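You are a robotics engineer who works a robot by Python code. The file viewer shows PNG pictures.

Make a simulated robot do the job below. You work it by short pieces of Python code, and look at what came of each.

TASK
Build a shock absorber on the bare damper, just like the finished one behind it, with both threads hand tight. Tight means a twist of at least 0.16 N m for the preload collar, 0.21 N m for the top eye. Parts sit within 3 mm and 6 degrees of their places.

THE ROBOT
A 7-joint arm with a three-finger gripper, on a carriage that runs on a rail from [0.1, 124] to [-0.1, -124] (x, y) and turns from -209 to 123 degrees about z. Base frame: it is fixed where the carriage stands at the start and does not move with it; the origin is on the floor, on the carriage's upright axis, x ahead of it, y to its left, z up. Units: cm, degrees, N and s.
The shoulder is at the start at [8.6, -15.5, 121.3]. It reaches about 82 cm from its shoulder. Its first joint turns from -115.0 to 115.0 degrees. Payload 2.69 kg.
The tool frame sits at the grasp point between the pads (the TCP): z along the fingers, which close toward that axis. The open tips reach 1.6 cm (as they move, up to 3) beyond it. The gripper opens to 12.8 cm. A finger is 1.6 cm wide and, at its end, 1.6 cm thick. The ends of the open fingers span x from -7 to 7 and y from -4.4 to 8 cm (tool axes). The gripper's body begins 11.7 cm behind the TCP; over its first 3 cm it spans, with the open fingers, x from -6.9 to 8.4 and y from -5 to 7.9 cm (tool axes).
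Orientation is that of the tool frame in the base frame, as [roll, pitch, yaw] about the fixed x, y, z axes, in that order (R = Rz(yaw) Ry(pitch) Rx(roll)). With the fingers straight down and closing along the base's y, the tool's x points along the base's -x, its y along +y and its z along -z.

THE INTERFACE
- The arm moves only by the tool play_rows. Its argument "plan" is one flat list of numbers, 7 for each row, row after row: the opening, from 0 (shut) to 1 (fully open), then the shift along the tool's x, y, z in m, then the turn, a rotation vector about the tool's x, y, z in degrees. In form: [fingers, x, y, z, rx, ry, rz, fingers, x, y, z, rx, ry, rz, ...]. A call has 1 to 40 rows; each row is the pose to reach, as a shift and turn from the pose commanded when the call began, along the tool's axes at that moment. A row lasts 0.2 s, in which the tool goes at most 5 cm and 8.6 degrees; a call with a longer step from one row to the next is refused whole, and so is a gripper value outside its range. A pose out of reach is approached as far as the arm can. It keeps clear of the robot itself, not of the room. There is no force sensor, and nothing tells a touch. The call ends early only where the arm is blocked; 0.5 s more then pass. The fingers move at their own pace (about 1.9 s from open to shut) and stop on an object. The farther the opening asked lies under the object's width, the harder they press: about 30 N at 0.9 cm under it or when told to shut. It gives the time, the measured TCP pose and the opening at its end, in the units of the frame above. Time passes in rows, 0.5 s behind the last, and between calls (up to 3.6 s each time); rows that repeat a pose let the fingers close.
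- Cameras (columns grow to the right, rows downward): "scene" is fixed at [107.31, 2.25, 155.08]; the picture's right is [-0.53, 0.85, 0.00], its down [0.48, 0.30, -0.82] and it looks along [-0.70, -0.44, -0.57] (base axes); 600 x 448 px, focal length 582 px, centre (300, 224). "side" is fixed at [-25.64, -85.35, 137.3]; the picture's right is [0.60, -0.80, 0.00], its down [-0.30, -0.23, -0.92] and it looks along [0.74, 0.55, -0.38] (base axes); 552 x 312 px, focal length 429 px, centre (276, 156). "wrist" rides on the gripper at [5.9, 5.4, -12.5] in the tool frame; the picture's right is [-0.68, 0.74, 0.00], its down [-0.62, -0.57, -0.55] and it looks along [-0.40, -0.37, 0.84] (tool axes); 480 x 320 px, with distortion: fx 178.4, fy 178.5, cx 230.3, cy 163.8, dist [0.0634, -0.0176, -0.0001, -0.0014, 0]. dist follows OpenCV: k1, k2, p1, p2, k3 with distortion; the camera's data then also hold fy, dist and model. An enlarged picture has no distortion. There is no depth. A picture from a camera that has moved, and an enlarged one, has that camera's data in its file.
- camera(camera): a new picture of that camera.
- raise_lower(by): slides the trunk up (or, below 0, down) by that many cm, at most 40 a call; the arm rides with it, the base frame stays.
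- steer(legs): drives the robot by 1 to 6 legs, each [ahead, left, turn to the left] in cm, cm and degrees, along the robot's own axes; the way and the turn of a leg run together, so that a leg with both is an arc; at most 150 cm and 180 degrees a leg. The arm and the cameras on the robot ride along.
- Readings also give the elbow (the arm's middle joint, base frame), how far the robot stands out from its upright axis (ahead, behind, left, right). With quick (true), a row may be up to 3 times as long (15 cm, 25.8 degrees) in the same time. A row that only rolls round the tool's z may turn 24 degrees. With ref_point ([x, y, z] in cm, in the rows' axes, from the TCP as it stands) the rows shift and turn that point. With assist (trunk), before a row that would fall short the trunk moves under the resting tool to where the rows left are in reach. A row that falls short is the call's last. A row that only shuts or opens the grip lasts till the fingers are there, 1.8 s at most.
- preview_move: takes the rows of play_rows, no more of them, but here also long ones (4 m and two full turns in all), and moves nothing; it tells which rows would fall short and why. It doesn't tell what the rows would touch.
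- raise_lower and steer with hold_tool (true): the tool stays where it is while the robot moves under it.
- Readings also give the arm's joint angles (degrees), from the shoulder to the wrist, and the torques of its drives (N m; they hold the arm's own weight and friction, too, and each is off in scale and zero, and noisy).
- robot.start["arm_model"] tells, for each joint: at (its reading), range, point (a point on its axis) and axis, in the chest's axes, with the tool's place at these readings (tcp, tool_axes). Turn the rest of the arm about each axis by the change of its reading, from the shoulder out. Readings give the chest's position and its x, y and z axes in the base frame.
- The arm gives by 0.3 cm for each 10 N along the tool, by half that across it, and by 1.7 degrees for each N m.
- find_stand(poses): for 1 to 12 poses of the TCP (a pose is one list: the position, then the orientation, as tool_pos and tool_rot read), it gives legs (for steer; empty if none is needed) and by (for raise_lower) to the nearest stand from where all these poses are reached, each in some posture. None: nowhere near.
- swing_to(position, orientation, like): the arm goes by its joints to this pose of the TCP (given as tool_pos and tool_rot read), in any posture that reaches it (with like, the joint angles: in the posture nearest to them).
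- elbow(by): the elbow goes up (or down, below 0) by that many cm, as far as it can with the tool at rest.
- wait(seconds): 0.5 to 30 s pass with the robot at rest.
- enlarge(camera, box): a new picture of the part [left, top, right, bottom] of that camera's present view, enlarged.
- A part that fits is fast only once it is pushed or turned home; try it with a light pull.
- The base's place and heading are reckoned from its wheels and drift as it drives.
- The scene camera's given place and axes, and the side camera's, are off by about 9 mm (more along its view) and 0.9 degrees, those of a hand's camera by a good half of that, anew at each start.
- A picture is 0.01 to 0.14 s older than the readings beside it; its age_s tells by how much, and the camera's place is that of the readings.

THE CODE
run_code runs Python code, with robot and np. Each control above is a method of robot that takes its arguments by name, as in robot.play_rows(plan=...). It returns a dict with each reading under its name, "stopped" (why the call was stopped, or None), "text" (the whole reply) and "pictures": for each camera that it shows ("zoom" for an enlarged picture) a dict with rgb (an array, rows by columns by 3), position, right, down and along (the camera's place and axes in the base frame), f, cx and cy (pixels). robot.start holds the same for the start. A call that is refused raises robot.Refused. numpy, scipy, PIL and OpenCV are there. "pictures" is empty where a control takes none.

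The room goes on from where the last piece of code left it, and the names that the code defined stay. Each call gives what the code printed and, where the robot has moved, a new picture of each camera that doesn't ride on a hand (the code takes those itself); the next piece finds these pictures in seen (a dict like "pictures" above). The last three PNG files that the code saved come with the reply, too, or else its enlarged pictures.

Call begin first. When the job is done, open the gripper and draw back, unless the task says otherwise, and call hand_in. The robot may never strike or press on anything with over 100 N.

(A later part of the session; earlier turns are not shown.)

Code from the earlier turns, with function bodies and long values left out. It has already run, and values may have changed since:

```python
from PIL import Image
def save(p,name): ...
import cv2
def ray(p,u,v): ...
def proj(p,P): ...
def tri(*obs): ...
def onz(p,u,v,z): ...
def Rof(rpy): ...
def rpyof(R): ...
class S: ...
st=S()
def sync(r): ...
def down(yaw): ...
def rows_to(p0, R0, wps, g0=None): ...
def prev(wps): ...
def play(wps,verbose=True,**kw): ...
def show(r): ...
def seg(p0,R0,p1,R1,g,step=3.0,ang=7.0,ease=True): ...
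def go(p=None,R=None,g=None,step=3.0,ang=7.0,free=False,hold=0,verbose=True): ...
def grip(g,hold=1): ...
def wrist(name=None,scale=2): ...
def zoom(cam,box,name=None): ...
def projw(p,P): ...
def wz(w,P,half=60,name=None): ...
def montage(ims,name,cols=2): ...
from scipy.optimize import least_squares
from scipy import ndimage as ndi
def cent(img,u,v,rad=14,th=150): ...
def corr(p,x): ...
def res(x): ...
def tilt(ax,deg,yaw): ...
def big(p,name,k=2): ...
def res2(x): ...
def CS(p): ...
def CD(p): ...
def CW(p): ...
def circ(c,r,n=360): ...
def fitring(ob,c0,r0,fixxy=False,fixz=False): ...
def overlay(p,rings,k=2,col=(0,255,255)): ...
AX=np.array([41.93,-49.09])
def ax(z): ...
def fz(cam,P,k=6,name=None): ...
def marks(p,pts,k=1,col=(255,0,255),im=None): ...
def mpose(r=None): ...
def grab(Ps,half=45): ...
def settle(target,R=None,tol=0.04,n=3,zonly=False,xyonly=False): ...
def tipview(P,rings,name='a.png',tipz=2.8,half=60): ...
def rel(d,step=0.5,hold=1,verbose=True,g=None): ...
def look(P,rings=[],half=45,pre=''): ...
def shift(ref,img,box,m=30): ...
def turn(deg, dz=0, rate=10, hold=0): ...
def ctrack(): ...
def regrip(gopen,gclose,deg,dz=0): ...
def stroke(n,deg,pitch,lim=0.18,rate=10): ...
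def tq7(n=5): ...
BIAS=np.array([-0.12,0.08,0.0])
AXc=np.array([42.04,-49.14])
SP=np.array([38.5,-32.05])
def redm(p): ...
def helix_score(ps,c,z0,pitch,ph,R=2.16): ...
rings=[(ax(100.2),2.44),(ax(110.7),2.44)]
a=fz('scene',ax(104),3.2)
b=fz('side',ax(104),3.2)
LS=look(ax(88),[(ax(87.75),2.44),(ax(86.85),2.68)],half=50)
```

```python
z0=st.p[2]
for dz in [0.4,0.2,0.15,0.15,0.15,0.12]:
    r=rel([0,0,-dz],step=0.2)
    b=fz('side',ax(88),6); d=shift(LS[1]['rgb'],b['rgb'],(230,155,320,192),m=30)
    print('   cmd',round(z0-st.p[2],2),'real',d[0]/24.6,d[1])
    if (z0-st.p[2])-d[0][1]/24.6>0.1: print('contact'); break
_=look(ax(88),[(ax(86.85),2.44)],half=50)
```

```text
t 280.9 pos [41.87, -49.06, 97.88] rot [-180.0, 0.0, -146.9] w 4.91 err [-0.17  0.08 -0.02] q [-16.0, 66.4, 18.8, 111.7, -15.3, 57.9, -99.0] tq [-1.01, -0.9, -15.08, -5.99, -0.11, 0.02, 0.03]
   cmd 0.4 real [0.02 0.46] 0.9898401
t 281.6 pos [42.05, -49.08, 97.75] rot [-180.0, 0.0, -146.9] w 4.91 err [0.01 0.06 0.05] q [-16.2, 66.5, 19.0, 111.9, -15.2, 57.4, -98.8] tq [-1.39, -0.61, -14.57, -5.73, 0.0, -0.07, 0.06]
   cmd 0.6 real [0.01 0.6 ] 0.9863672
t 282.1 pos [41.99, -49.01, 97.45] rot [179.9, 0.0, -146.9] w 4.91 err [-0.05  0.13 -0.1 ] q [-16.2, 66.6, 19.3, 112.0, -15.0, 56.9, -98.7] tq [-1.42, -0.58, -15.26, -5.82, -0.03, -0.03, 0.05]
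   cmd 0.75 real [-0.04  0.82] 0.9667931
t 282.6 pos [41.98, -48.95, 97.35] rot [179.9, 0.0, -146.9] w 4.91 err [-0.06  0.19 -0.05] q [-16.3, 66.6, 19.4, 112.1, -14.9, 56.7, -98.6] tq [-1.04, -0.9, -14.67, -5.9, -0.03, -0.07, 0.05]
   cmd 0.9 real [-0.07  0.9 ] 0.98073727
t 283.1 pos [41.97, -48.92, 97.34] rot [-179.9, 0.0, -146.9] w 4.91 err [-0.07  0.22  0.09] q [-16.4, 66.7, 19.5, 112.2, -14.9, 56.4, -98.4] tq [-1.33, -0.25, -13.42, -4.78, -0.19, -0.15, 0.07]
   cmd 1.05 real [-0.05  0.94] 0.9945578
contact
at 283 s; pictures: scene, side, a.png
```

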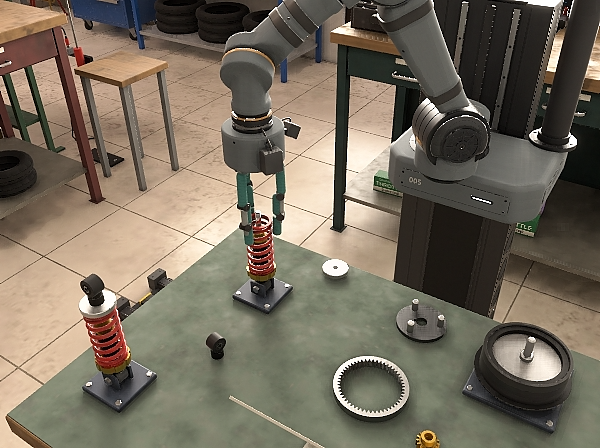

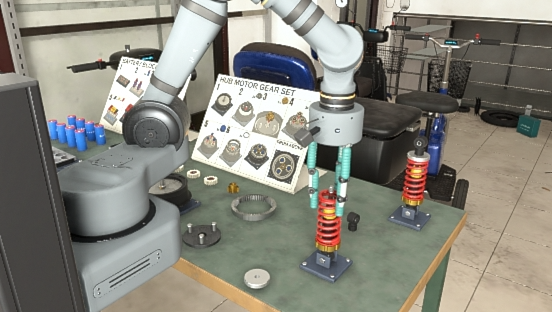

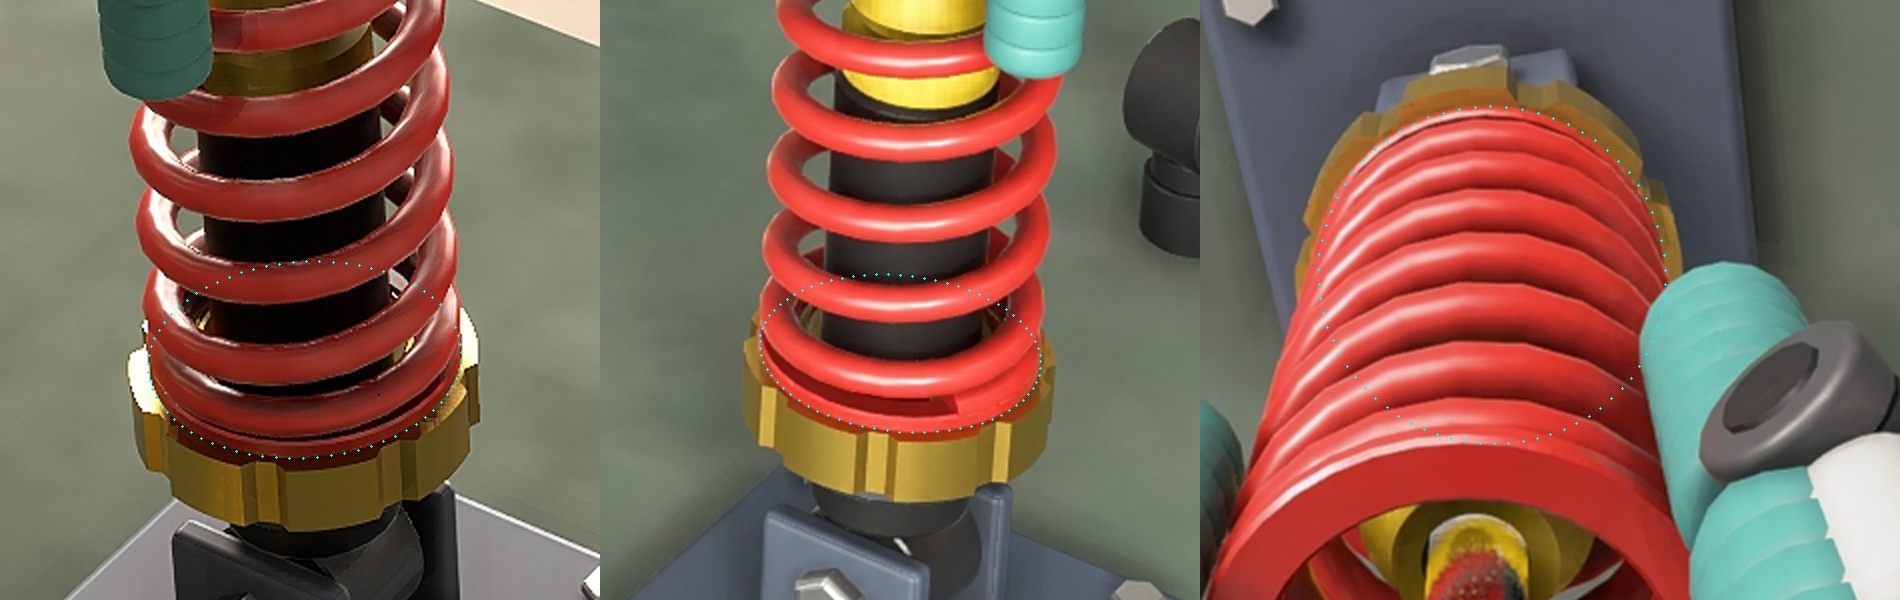

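```python
rel([0,0,0.1],verbose=False)
m=fz('side',ax(88),6); f=fz('side',[72.12,-56.23,88],6); ms=fz('scene',ax(88),6); fs=fz('scene',[72.12,-56.23,88],6)
def crop(p,P,h=70,k=4):
    u,v=proj(p,P).astype(int); return cv2.resize(np.ascontiguousarray(p['rgb'][max(0,v-h):v+h,u-h-20:u+h+20]),None,fx=k,fy=k,interpolation=cv2.INTER_CUBIC)
montage([crop(m,ax(87.5)),crop(f,[72.12,-56.23,87.4])],'a.png')
for nm,pl,c,z0 in [('mine',[fz('scene',ax(92),4),fz('side',ax(92),5)],AX,86.85)]:
    ps=[(p,ndi.gaussian_filter(redm(p),3.5)) for p in pl]
    for one in ps: print('  ',max((helix_score([one],c,z0,1.535,ph),ph) for ph in range(0,360,2)))
```

```text
(np.float64(0.5397300888398847), 160)
   (np.float64(0.7546849555195074), 134)
at 284 s; pictures: scene, side, a.png
```

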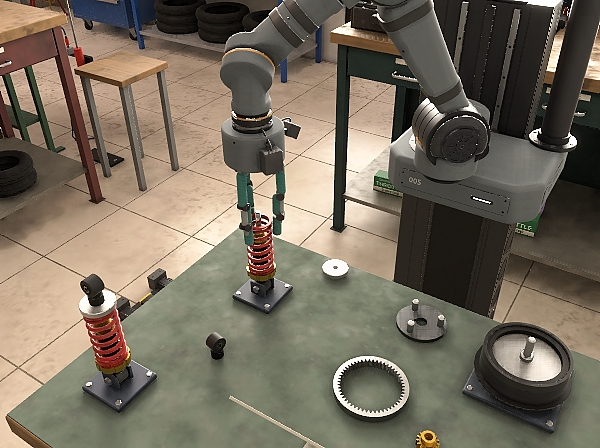

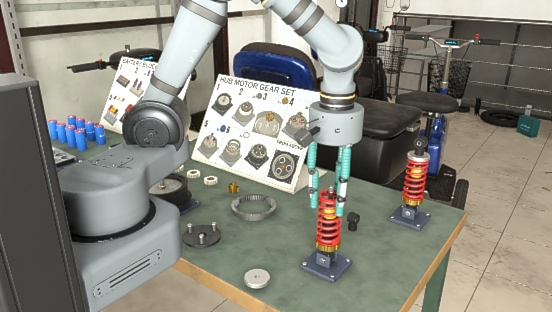

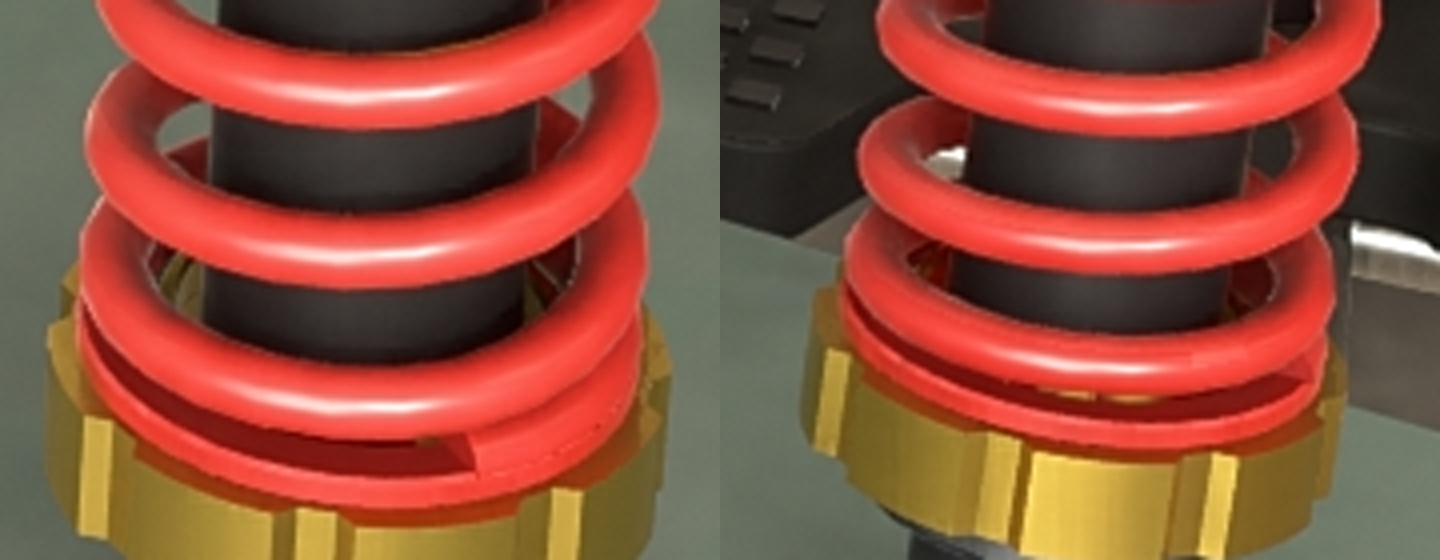

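```python
def az(p,P,uv,c,z,h=70,k=4):
    u0,v0=proj(p,P).astype(int); u=(uv[0]+.5)/k-.5+u0-h-20; v=(uv[1]+.5)/k-.5+max(0,v0-h)
    Q=onz(p,u,v,z); d=Q[:2]-c; return np.degrees(np.arctan2(d[1],d[0]))%360,np.linalg.norm(d)
a1=az(m,ax(87.5),(478,476),AX,87.15); a2=az(f,[72.12,-56.23,87.4],(1307-720,381),np.array([72.12,-56.23]),87.0); print(a1,a2)
rel([0,0,0.15],verbose=False)
dy=270-a1[0]
go(R=down(213+dy),ang=6,hold=1)
rel([0,0,-0.17],step=0.1,hold=1)
m2=fz('side',ax(88),6); montage([crop(m2,ax(87.5)),crop(f,[72.12,-56.23,87.4])],'a.png')
```

```text
(np.float64(233.53807265988402), np.float64(2.482731219887149)) (np.float64(271.41953181683647), np.float64(2.4147242347833546))
t 286.2 pos [41.85, -49.06, 97.53] rot [-179.9, 0.1, -110.8] w 4.84 err [-0.19  0.08  0.03] q [-17.3, 67.9, 19.9, 111.7, -14.9, 56.5, -134.8] tq [-0.82, -0.95, -15.45, -5.75, -0.09, 0.02, 0.06]
t 286.9 pos [41.99, -49.08, 97.41] rot [-179.9, 0.0, -110.8] w 4.84 err [-0.05  0.06  0.08] q [-17.4, 67.9, 20.1, 111.6, -14.9, 56.3, -134.6] tq [-0.63, -1.39, -14.02, -5.82, -0.17, 0.05, 0.04]
at 287 s; pictures: scene, side, a.png
```

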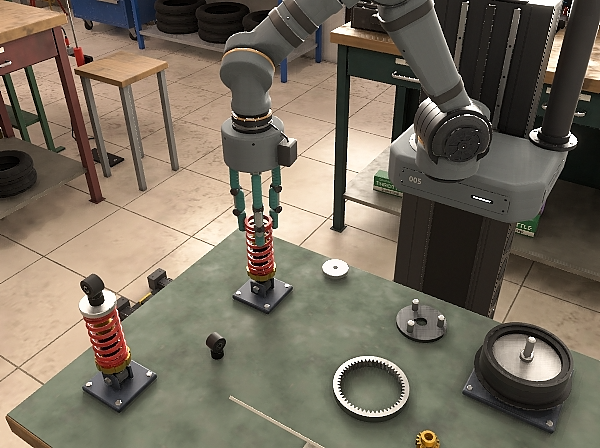

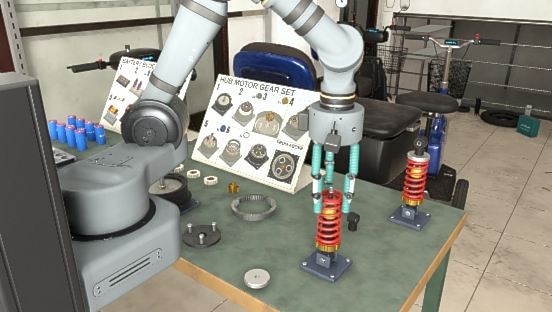

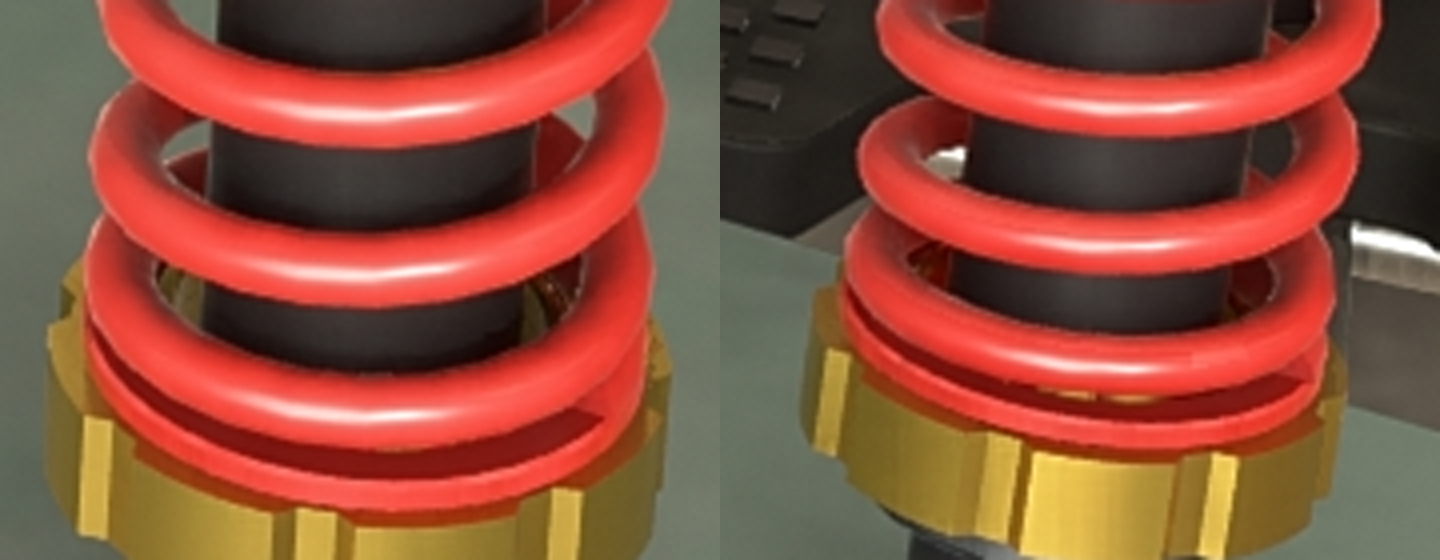

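```python
grip(0.56,2)
go([st.p[0],st.p[1],105],step=1.5,verbose=False)
RT=np.array([28.8,-40.5])
print(prev([(np.r_[RT,105],down(130),st.g),(np.r_[RT,83.2],down(130),st.g)]))
go(R=down(130),ang=20,verbose=True)
go([*RT,105],down(130),step=2,hold=1)
r=go(np.r_[RT,95]-BIAS,step=1.5,hold=2)
w=wrist(); zr=CW(wz(w,[*RT,81],45))
Image.fromarray(overlay(zr,[([*RT,81.3],2.6),([*RT,81.35],.5)])).save('a.png')
```

```text
t 287.9 pos [41.93, -49.03, 97.22] rot [-180.0, 0.0, -110.5] w 7.21 err [-0.11  0.11 -0.11] q [-17.4, 67.9, 20.2, 111.7, -14.9, 56.0, -134.8] tq [-0.97, -0.91, -14.4, -5.52, -0.11, -0.01, 0.02]
every row is in reach
t 291.9 pos [41.94, -49.0, 104.87] rot [-180.0, 0.1, 129.7] w 7.21 err [-0.1   0.14 -0.13] q [-20.6, 71.5, 15.3, 98.8, -22.0, 77.8, -22.6] tq [-0.43, -1.32, -13.27, -6.55, -0.12, 0.0, -0.01]
t 294.3 pos [28.66, -40.28, 104.99] rot [180.0, 0.2, 130.1] w 7.21 err [-0.14  0.22 -0.01] q [-27.2, 92.6, -9.0, 128.5, -19.6, 71.0, -35.1] tq [-1.24, -1.58, -5.75, -6.58, -0.16, 0.05, 0.06]
t 296.6 pos [28.8, -40.62, 95.05] rot [180.0, -0.1, 130.0] w 7.21 err [-0.12 -0.04  0.05] q [-37.3, 101.8, 8.8, 136.6, -10.4, 40.2, -24.8] tq [-0.9, -1.36, -10.22, -4.27, -0.18, -0.03, 0.05]
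at 297 s; pictures: scene, side, a.png
```

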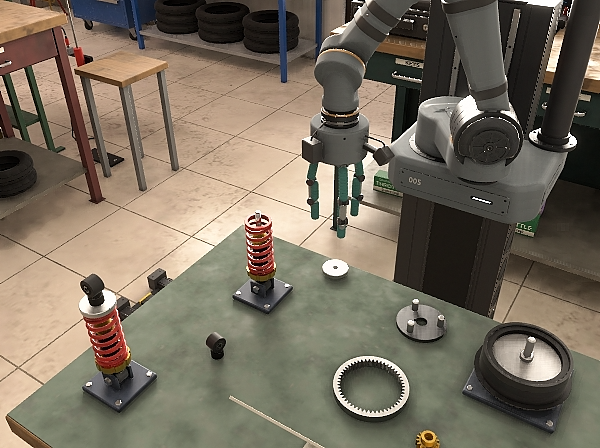

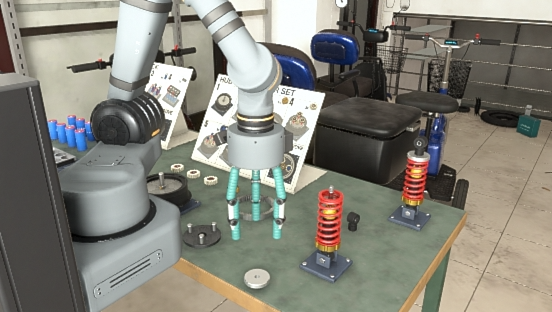

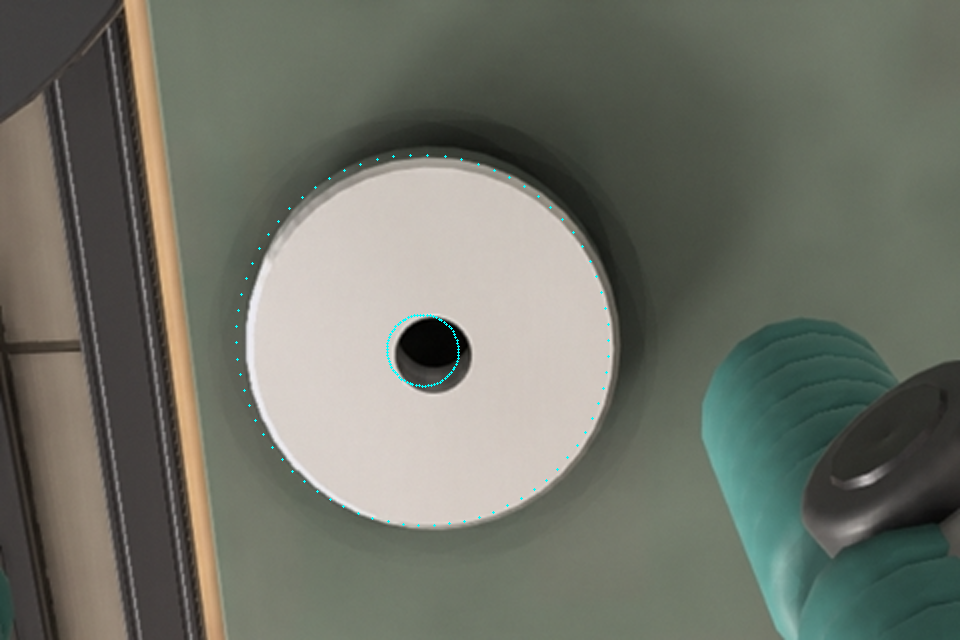

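```python
RT=onz(zr,216.5,177,81.35)[:2]; print(RT)
r=robot.raise_lower(by=-6,hold_tool=True); show(r); st.last=r
go(np.r_[RT,89]-BIAS,step=1.2,hold=1)
go(np.r_[RT,85.2]-BIAS,step=0.8,hold=1)
_=tipview([*RT,82],[([*RT,81.3],2.6)],tipz=2.85)
```

```text
[ 28.95 -40.56]
t 298.2 pos [28.77, -40.49, 95.05] rot [-180.0, 0.0, 130.1] w 7.21 err [-0.15  0.09  0.05] q [-37.7, 102.1, 0.5, 128.7, -16.0, 59.2, -30.3] tq [-0.87, -0.9, -8.13, -5.47, -0.01, -0.07, 0.07]
t 300.2 pos [28.89, -40.45, 88.95] rot [-179.9, -0.1, 129.9] w 7.21 err [-0.18  0.19 -0.05] q [-38.8, 102.8, 9.7, 135.6, -10.5, 40.3, -24.4] tq [-1.13, -0.86, -10.43, -4.15, 0.0, -0.04, 0.03]
t 301.9 pos [28.99, -40.58, 85.12] rot [-179.9, 0.0, 130.1] w 7.21 err [-0.08  0.06 -0.08] q [-43.3, 106.6, 18.2, 135.8, -7.8, 30.1, -20.9] tq [-1.39, -0.24, -12.11, -3.19, -0.03, -0.04, 0.08]
at 302 s; pictures: scene, side, a.png
```

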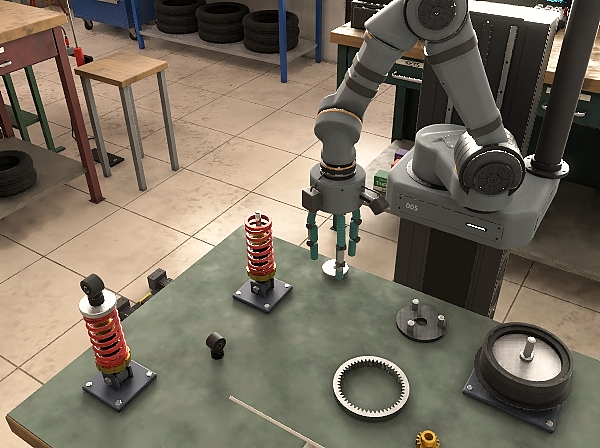

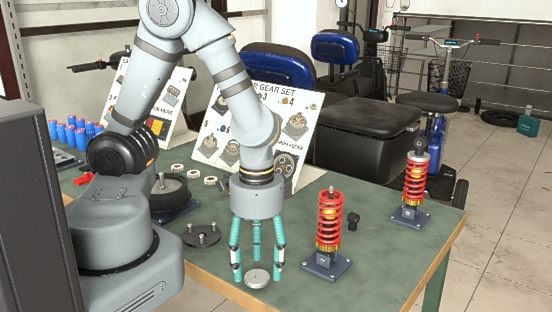

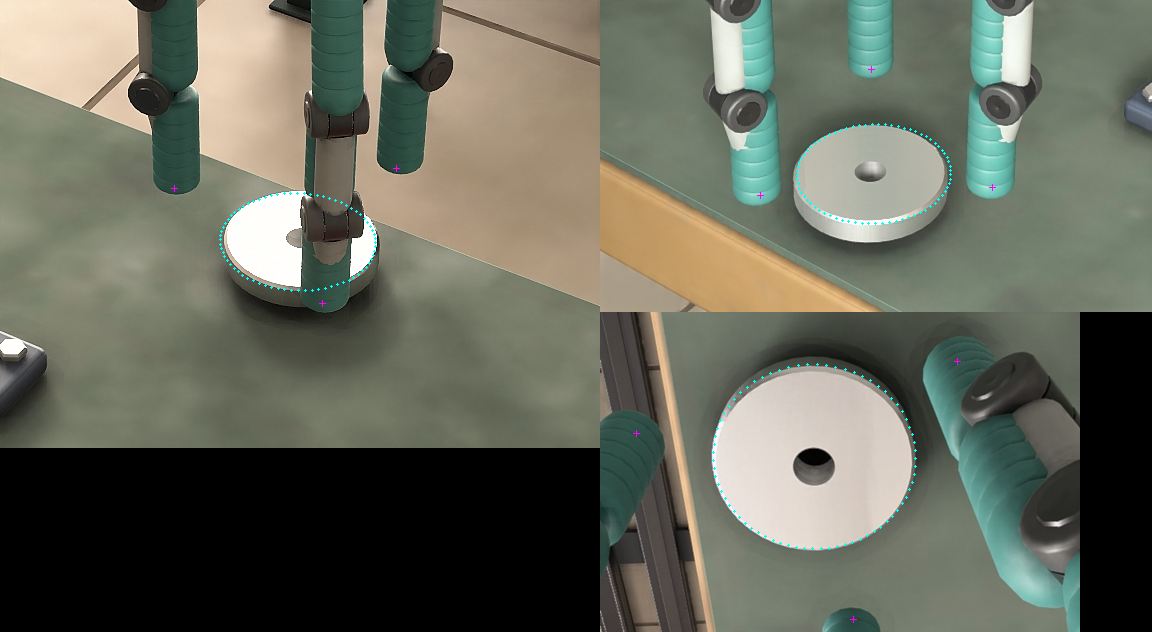

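```python
go([st.p[0],st.p[1],83.15],step=0.6,hold=1)
grip(0.44,1); grip(0.39,2); r=grip(0.355,3)
_=tipview([*RT,82],[([*RT,81.3],2.6)],tipz=2.95,name='b.png')
assert r['grip_width']>4.9
go([st.p[0],st.p[1],87],step=0.8,verbose=False)
go([st.p[0],st.p[1],96],step=2,verbose=False)
r=robot.raise_lower(by=6,hold_tool=True); show(r); st.last=r
go([st.p[0],st.p[1],105],step=2,verbose=False)
go([*AXc,105],down(213),step=2,hold=1)
r=go([*AXc,102.95],step=0.8,hold=2)
LR=look(ax(100),[(ax(99.24),.42),(ax(101.15),2.6),(ax(101.2),.53)],half=45)
```

```text
t 303.4 pos [29.02, -40.6, 83.14] rot [-179.9, 0.0, 130.0] w 7.21 err [-0.05  0.04 -0.01] q [-43.9, 107.1, 22.3, 136.5, -6.3, 24.5, -19.2] tq [-1.12, -0.71, -12.28, -3.22, -0.04, -0.06, 0.02]
t 304.0 pos [29.03, -40.61, 83.14] rot [-179.9, 0.0, 130.0] w 5.6 err [-0.04  0.03 -0.01] q [-43.9, 107.1, 22.3, 136.5, -6.3, 24.5, -19.2] tq [-0.92, -0.96, -11.86, -3.21, -0.08, -0.01, 0.03]
t 304.8 pos [29.02, -40.6, 83.14] rot [-179.9, 0.0, 130.0] w 5.11 err [-0.05  0.04 -0.01] q [-43.9, 107.0, 22.3, 136.5, -6.4, 24.5, -19.2] tq [-0.96, -0.97, -12.12, -3.31, -0.1, -0.03, 0.03]
t 305.8 pos [29.02, -40.6, 83.14] rot [-179.9, 0.0, 130.0] w 5.11 err [-0.05  0.04 -0.01] q [-43.9, 107.0, 22.3, 136.5, -6.4, 24.5, -19.2] tq [-0.92, -0.88, -12.06, -3.07, -0.08, -0.02, 0.03]
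t 310.8 pos [28.85, -40.52, 95.95] rot [180.0, 0.0, 130.0] w 5.11 err [-0.22  0.12 -0.05] q [-41.0, 104.8, 8.5, 132.9, -11.7, 44.8, -25.4] tq [-1.2, -0.72, -10.41, -5.2, -0.17, 0.06, -0.02]
t 315.6 pos [41.87, -48.96, 104.87] rot [-179.9, 0.2, -147.1] w 5.11 err [-0.17  0.18 -0.13] q [-23.7, 75.5, 16.7, 95.8, -22.4, 79.8, -107.4] tq [-0.94, -0.26, -14.93, -6.44, 0.02, -0.07, 0.02]
t 317.0 pos [41.89, -49.14, 102.91] rot [-179.9, -0.2, -147.2] w 5.11 err [-0.15  0.   -0.04] q [-25.0, 76.6, 18.5, 98.0, -21.2, 74.7, -105.1] tq [-0.98, -0.78, -14.97, -6.38, -0.12, -0.02, 0.05]
at 317 s; pictures: scene, side, b.png, a.png
```

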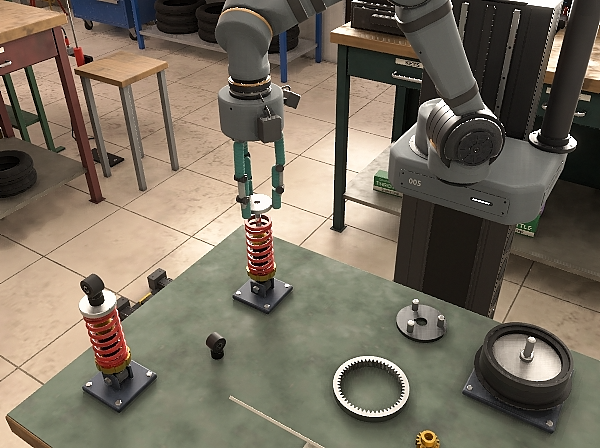

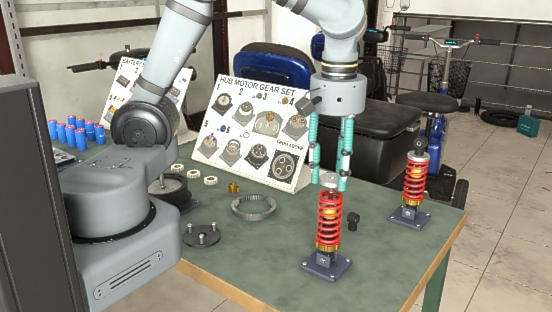

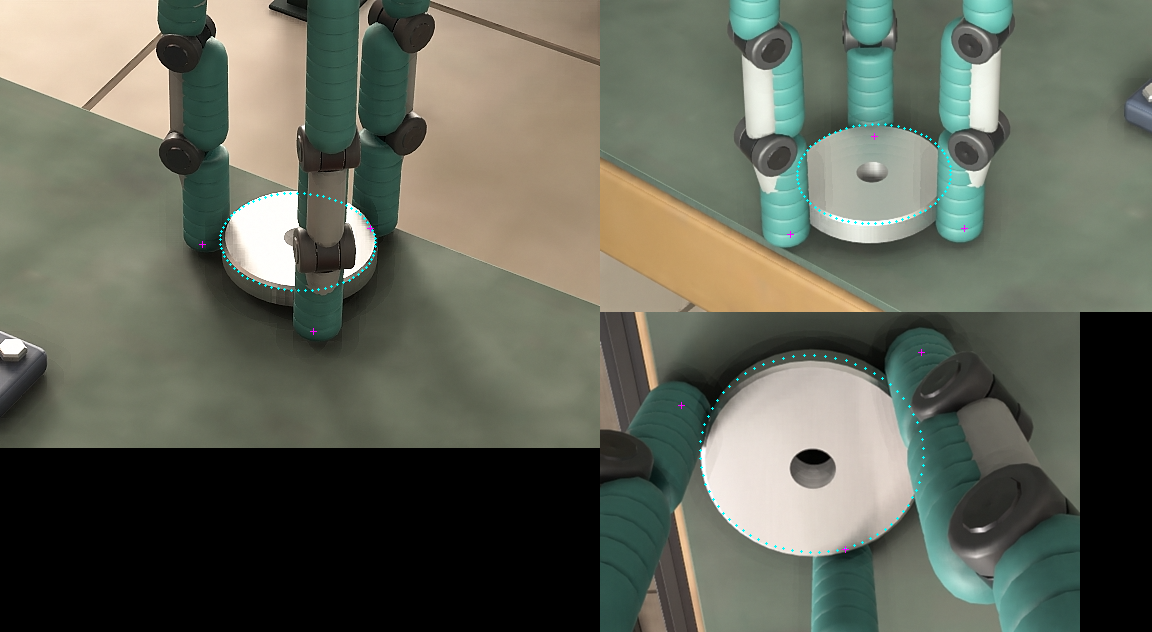

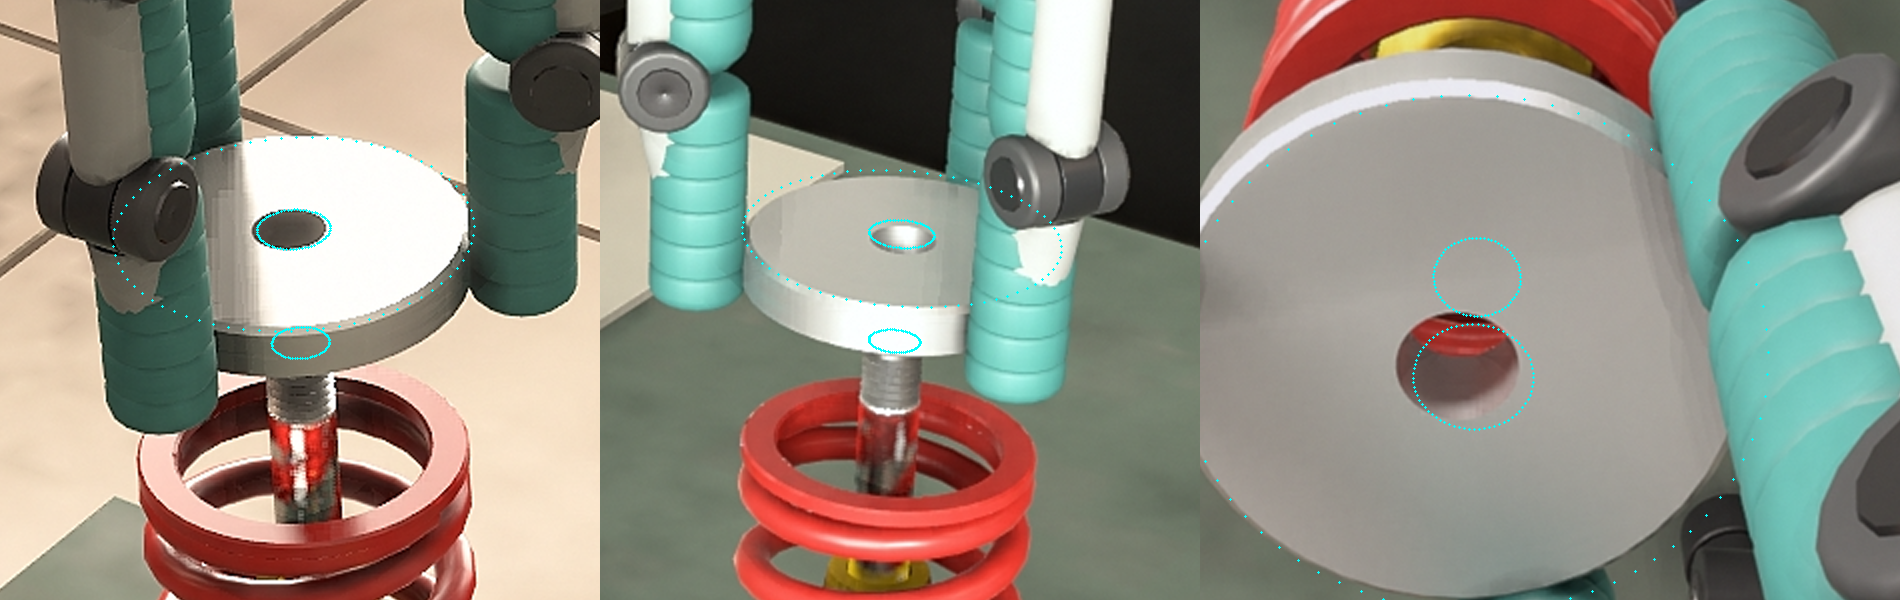

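```python
rel([0.03,0.03,0],verbose=False)
z0=st.p[2]
for dz in [0.4,0.25,0.2,0.25,0.4,0.4,0.4,0.3,0.15,0.15,0.15,0.12]:
    r=rel([0,0,-dz],step=0.2,verbose=False)
    b=fz('side',ax(100),6); d=shift(LR[1]['rgb'],b['rgb'],(140,35,185,75),m=100)
    print('   cmd',round(z0-st.p[2],2),'real',d[0]/27.6,round(float(d[1]),2),r['joint torques'])
    if (z0-st.p[2])-d[0][1]/27.6>0.12: print('contact'); break
_=look(ax(98),[(ax(99.24),.42),(ax(98.2),2.6)],half=45)
```

```text
cmd 0.4 real [-0.05  0.41] 0.97 [-1.11, -0.73, -15.06, -6.2, -0.1, 0.0, 0.02]
   cmd 0.65 real [-0.06  0.66] 0.96 [-1.3, -0.51, -15.02, -6.08, -0.03, -0.06, 0.06]
   cmd 0.85 real [-0.14  0.86] 0.96 [-1.23, -0.44, -14.88, -5.8, -0.31, 0.1, 0.07]
   cmd 1.1 real [-0.14  1.02] 0.98 [-1.28, -0.62, -14.87, -6.19, -0.1, -0.07, 0.04]
   cmd 1.5 real [-0.16  1.52] 0.96 [-1.42, -0.69, -14.78, -6.16, -0.11, -0.04, 0.06]
   cmd 1.9 real [-0.14  1.87] 0.95 [-1.03, -0.58, -14.91, -6.1, -0.22, -0.01, 0.01]
   cmd 2.3 real [-0.18  2.33] 0.94 [-1.15, -1.1, -14.82, -6.03, -0.41, 0.03, 0.05]
   cmd 2.6 real [-0.17  2.61] 0.94 [-1.44, -0.34, -15.28, -5.83, -0.04, -0.05, 0.06]
   cmd 2.75 real [-0.18  2.68] 0.95 [-0.65, 0.19, -15.01, -5.51, -0.47, -0.11, 0.01]
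   cmd 2.9 real [-0.18  2.86] 0.94 [-0.92, -0.77, -15.23, -5.93, -0.39, -0.07, 0.03]
   cmd 3.05 real [-0.19  2.97] 0.94 [-0.79, -0.34, -13.88, -5.47, -0.05, -0.12, 0.0]
   cmd 3.17 real [-0.2   2.98] 0.92 [-0.53, -1.07, -12.52, -4.82, -0.3, 0.04, 0.0]
contact
at 328 s; pictures: scene, side, a.png
```

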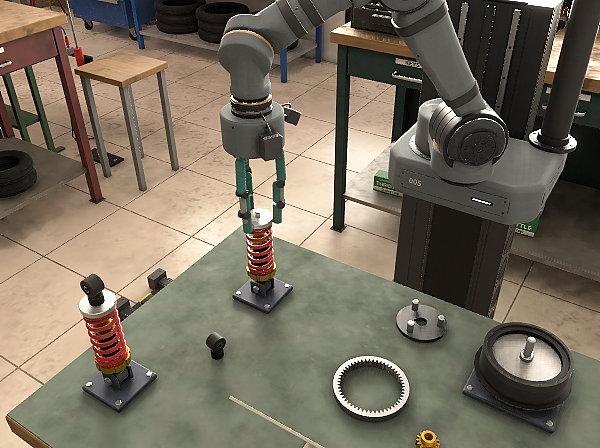

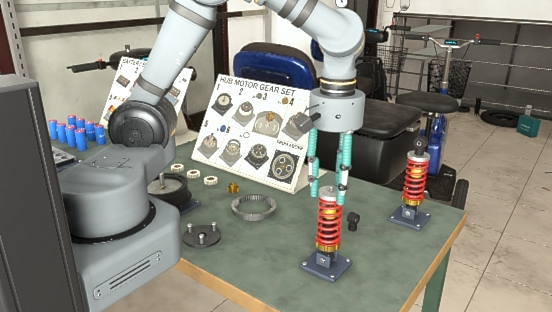

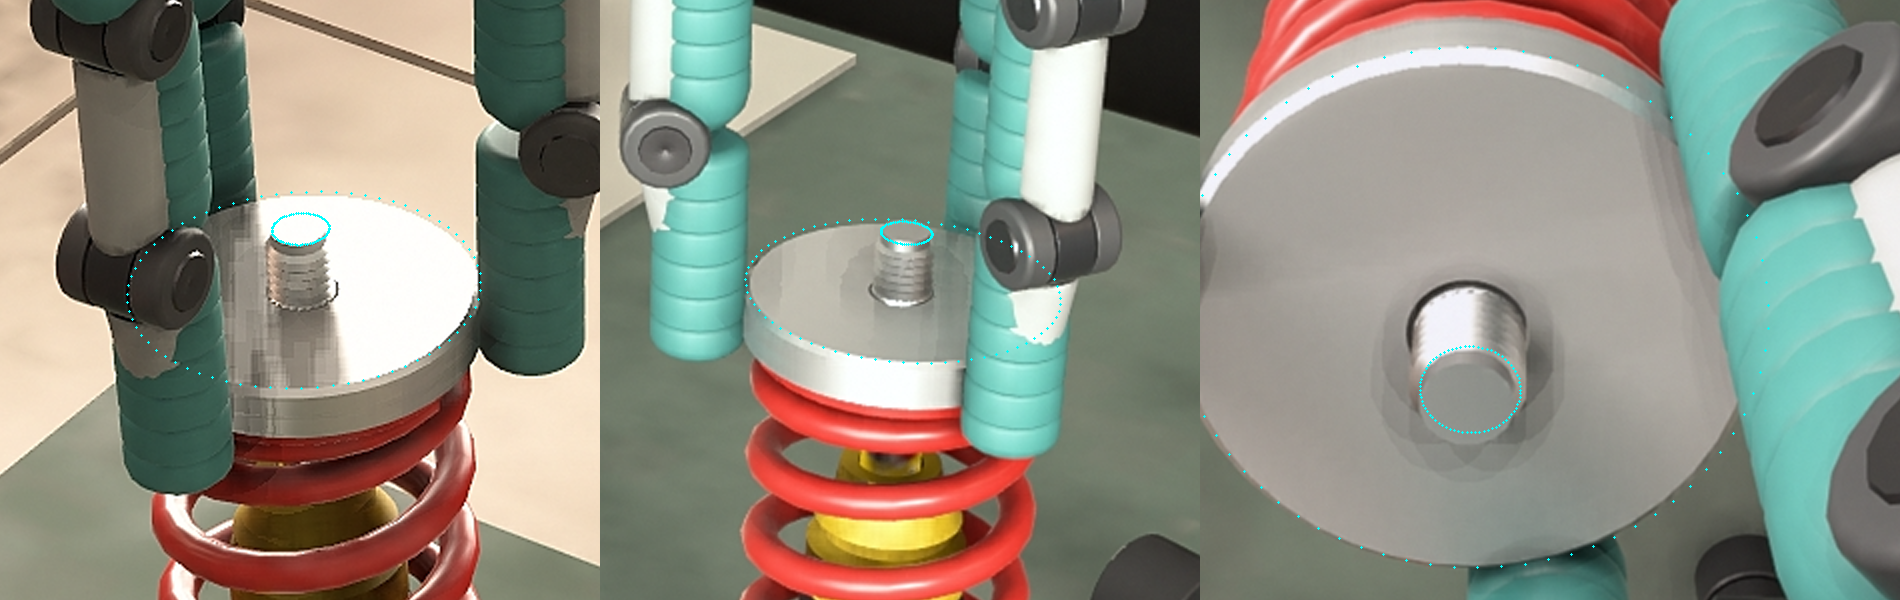

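```python
rel([0,0,0.17],verbose=False)
grip(0.54,2)
go([st.p[0],st.p[1],106],step=1.5,verbose=False)
EY=np.array([58.65,-46.65])
go([*EY,106],down(160),step=2,verbose=False)
r=go(np.r_[EY,93]-BIAS,step=2,hold=2)
w=wrist(); ze1=CW(wz(w,[*EY,82.5],40))
es=fz('scene',[*EY,82],6); ed=fz('side',[*EY,82],6)
big(ze1,'a.png'); montage([crop(es,[*EY,82],h=100,k=3),crop(ed,[*EY,82],h=100,k=3)],'b.png')
r=go(R=down(220),ang=20,hold=2)
w=wrist(); ze2=CW(wz(w,[*EY,82.5],40)); big(ze2,'c.png')
```

```text
t 329.4 pos [41.9, -48.97, 99.99] rot [-179.8, -0.2, -147.1] w 6.9 err [-0.17  0.14  0.04] q [-26.8, 78.3, 21.3, 101.3, -18.6, 67.2, -102.6] tq [-0.99, -0.8, -14.95, -6.09, -0.09, 0.0, 0.03]
t 336.4 pos [58.63, -46.58, 92.86] rot [179.9, -0.1, 160.2] w 6.9 err [-0.14  0.15 -0.14] q [-31.7, 65.9, 52.0, 62.8, -21.7, 77.1, -36.0] tq [-1.33, -0.47, -22.68, -6.12, -0.04, -0.06, 0.08]
t 338.1 pos [58.65, -46.6, 92.85] rot [-179.8, 0.0, -140.0] w 6.9 err [-0.12  0.13 -0.15] q [-25.4, 58.5, 48.1, 70.8, -19.9, 71.7, -93.0] tq [-0.89, -1.06, -21.46, -6.14, -0.15, 0.04, 0.07]
at 338 s; pictures: scene, side, a.png, b.png, c.png
```

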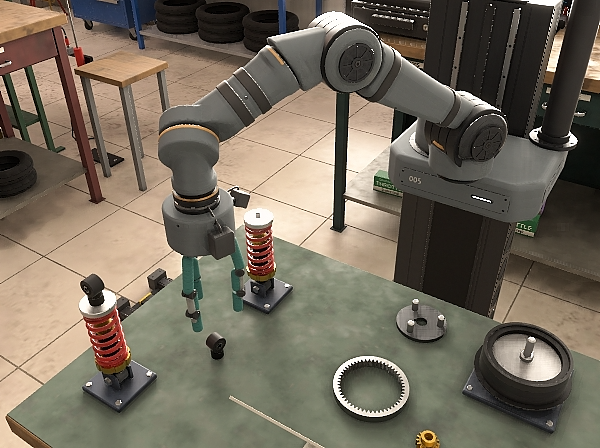

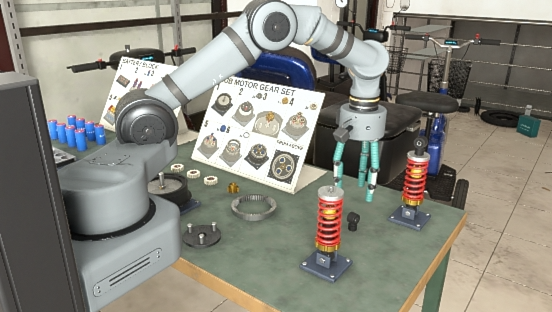

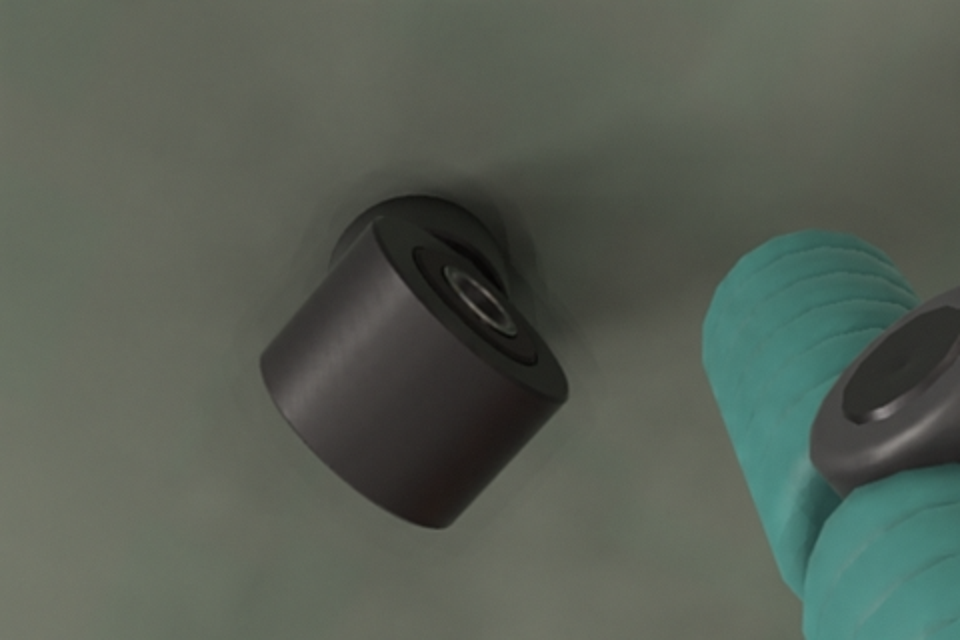

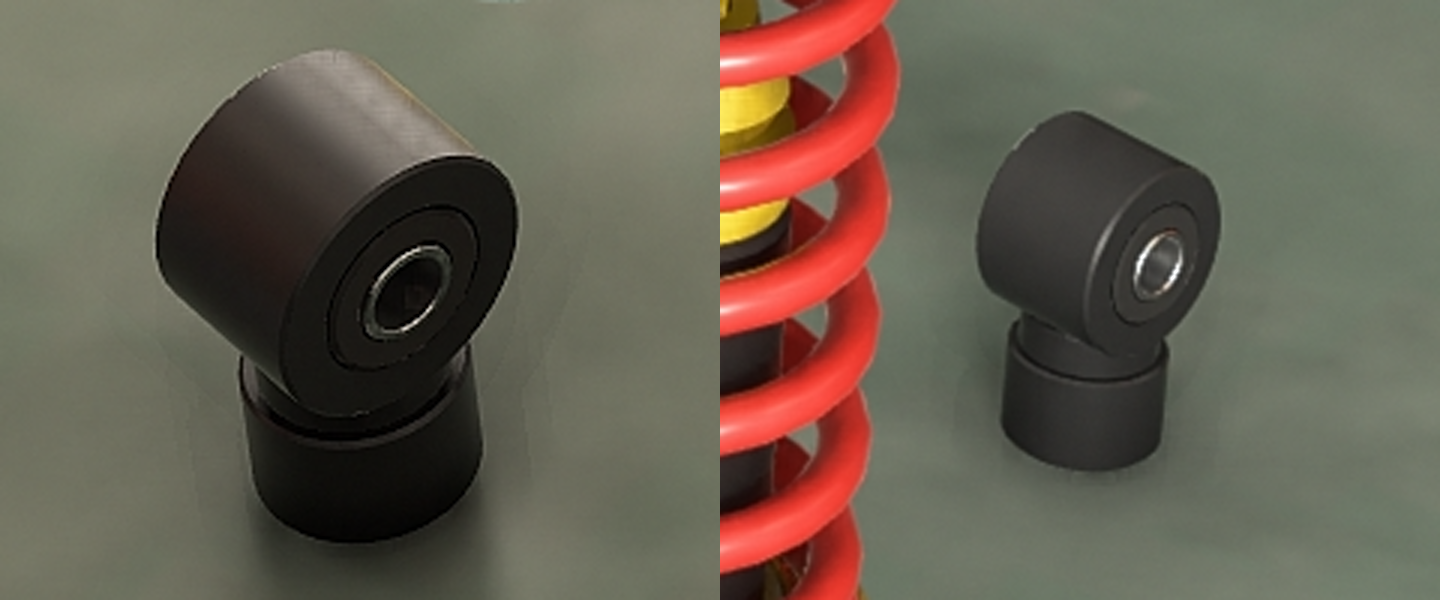

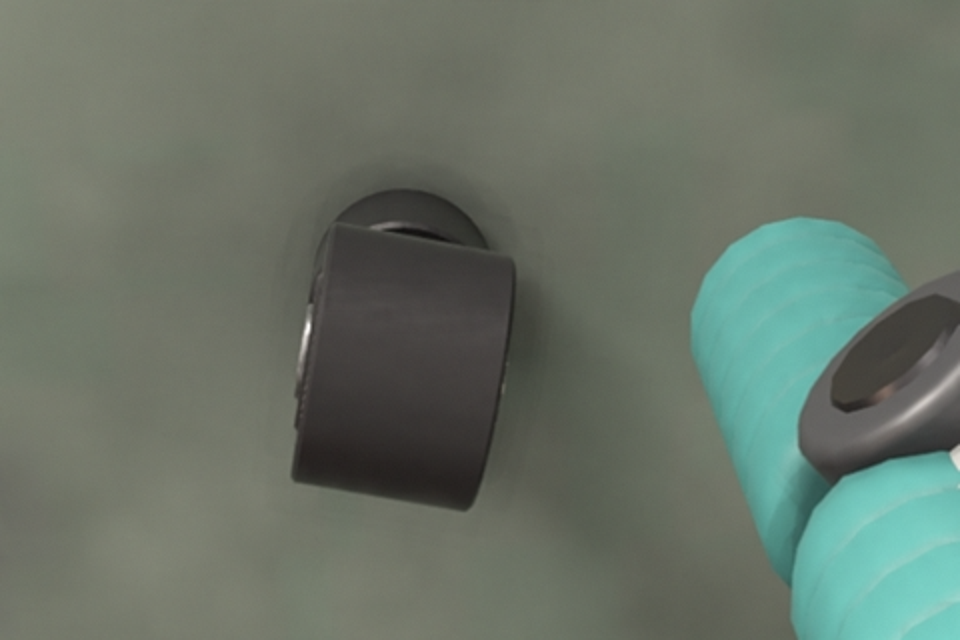

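```python
def uncrop(p,P,uv,h,k):
    u0,v0=proj(p,P).astype(int); return ((uv[0]+.5)/k-.5+u0-h-20,(uv[1]+.5)/k-.5+max(0,v0-h))
def head(c,zc_,psi,Rh,L,n=90):
    a=np.linspace(0,2*np.pi,n,endpoint=False); e=np.array([np.cos(np.radians(psi)),np.sin(np.radians(psi)),0]); t=np.array([-e[1],e[0],0])
    ring=np.r_[c,zc_]+Rh*(np.outer(np.cos(a),t)+np.outer(np.sin(a),[0,0,1]))
    return np.r_[ring+e*L/2,ring-e*L/2]
def hd(p,P,pts):
    H=cv2.convexHull(proj(p,P).astype(np.float32)); return [cv2.pointPolygonTest(H,(float(u),float(v)),True) for u,v in pts]
h2=lambda l:[((u+.5)/2-.5,(v+.5)/2-.5) for u,v in l]
PE=[*EY,82]
sil=[(ze1,h2([(320,283),(350,245),(260,362),(290,428),(350,487),(435,529),(505,462),(540,420),(569,390),(545,343)])),
(ze2,h2([(360,227),(490,252),(515,280),(506,380),(484,470),(440,506),(320,485),(296,420),(326,245)])),
(es,[uncrop(es,PE,uv,100,3) for uv in [(156,240),(200,130),(325,49),(420,102),(518,215),(495,305),(200,325)]]),
(ed,[uncrop(ed,PE,(u-720,v),100,3) for u,v in [(977,240),(1010,158),(1075,110),(1145,140),(1221,220),(1195,308),(1010,304)]])]
bas=[(ze1,h2([(340,235),(380,201),(415,195),(470,212),(500,248)])),(ze2,h2([(345,210),(405,189),(455,205),(480,232)])),(es,[uncrop(es,PE,uv,100,3) for uv in [(255,480),(290,527),(360,543),(440,520),(481,455)]]),(ed,[uncrop(ed,PE,(u-720,v),100,3) for u,v in [(1002,420),(1030,456),(1085,470),(1135,460),(1162,425)]])]
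def fe(x):
    o=[]
    for k,(p,pts) in enumerate(sil):
        off=x[8+3*k:11+3*k]
        o+=hd(p,head(x[:2],x[2],x[3],x[4],x[5])+off,pts)
        o+=hd(p,np.r_[circ([*x[:2],x[7]],x[6],90),circ([*x[:2],x[7]+1.2],x[6],90)]+off,bas[k][1])
    return np.r_[o,x[8:]/0.08]
se=least_squares(fe,np.r_[EY,83,82,1.35,2.0,1.14,80,np.zeros(12)],diff_step=None,x_scale=np.r_[[.1]*3,2,[.1]*16],jac=lambda x:np.stack([(fe(x+d)-fe(x-d))/(2*np.abs(d).max()) for d in np.diag(np.r_[[.01]*3,.2,[.01]*16])],1))
print(se.x, np.abs(se.fun).max())
```

```text
[ 58.74 -46.74  83.06  76.61   1.39   2.01   1.1   80.03  -0.05  -0.03
  -0.     0.     0.03   0.07   0.04   0.02  -0.05   0.01  -0.02  -0.01] 2.255686379381339
at 338 s; pictures: none, as the robot has not moved
```

```python
EY=np.array([58.72,-46.74]); PSI=76.6
go(R=down(136.6),ang=20,g=0.36,verbose=False)
go(np.r_[EY,88]-BIAS,step=1.2,hold=1)
def eyeview(c,zb,psi,name='a.png',half=40):
    P=np.r_[c,zb+2]; a=fz('scene',P,6); b=fz('side',P,6); w=wrist(); z=CW(wz(w,P+[0,0,.7],half))
    M=np.r_[head(c,zb+3.04,psi,1.39,2.0,40),circ([*c,zb],1.1,30)]; out=[]
    for p,sl in ((a,np.s_[148:748,300:900]),(b,np.s_[12:612,252:852]),(z,np.s_[20:620,130:830])):
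        im=overlay(p,[],k=2)
        for q in (proj(p,M)+.5)*2-.5: cv2.circle(im,(int(round(q[0])),int(round(q[1]))),1,(0,255,255),-1)
        out.append(im[sl])
    Image.fromarray(np.concatenate(out,1)).save(name); return a,b,z
_=eyeview(EY,80.02,PSI)
```

```text
t 341.9 pos [58.74, -46.75, 87.94] rot [-179.9, -0.2, 136.4] w 4.65 err [-0.1   0.07 -0.06] q [-33.9, 68.3, 57.9, 61.9, -19.6, 71.1, -10.5] tq [-0.75, -1.35, -22.62, -6.39, -0.01, -0.06, 0.02]
at 342 s; pictures: scene, side, a.png
```

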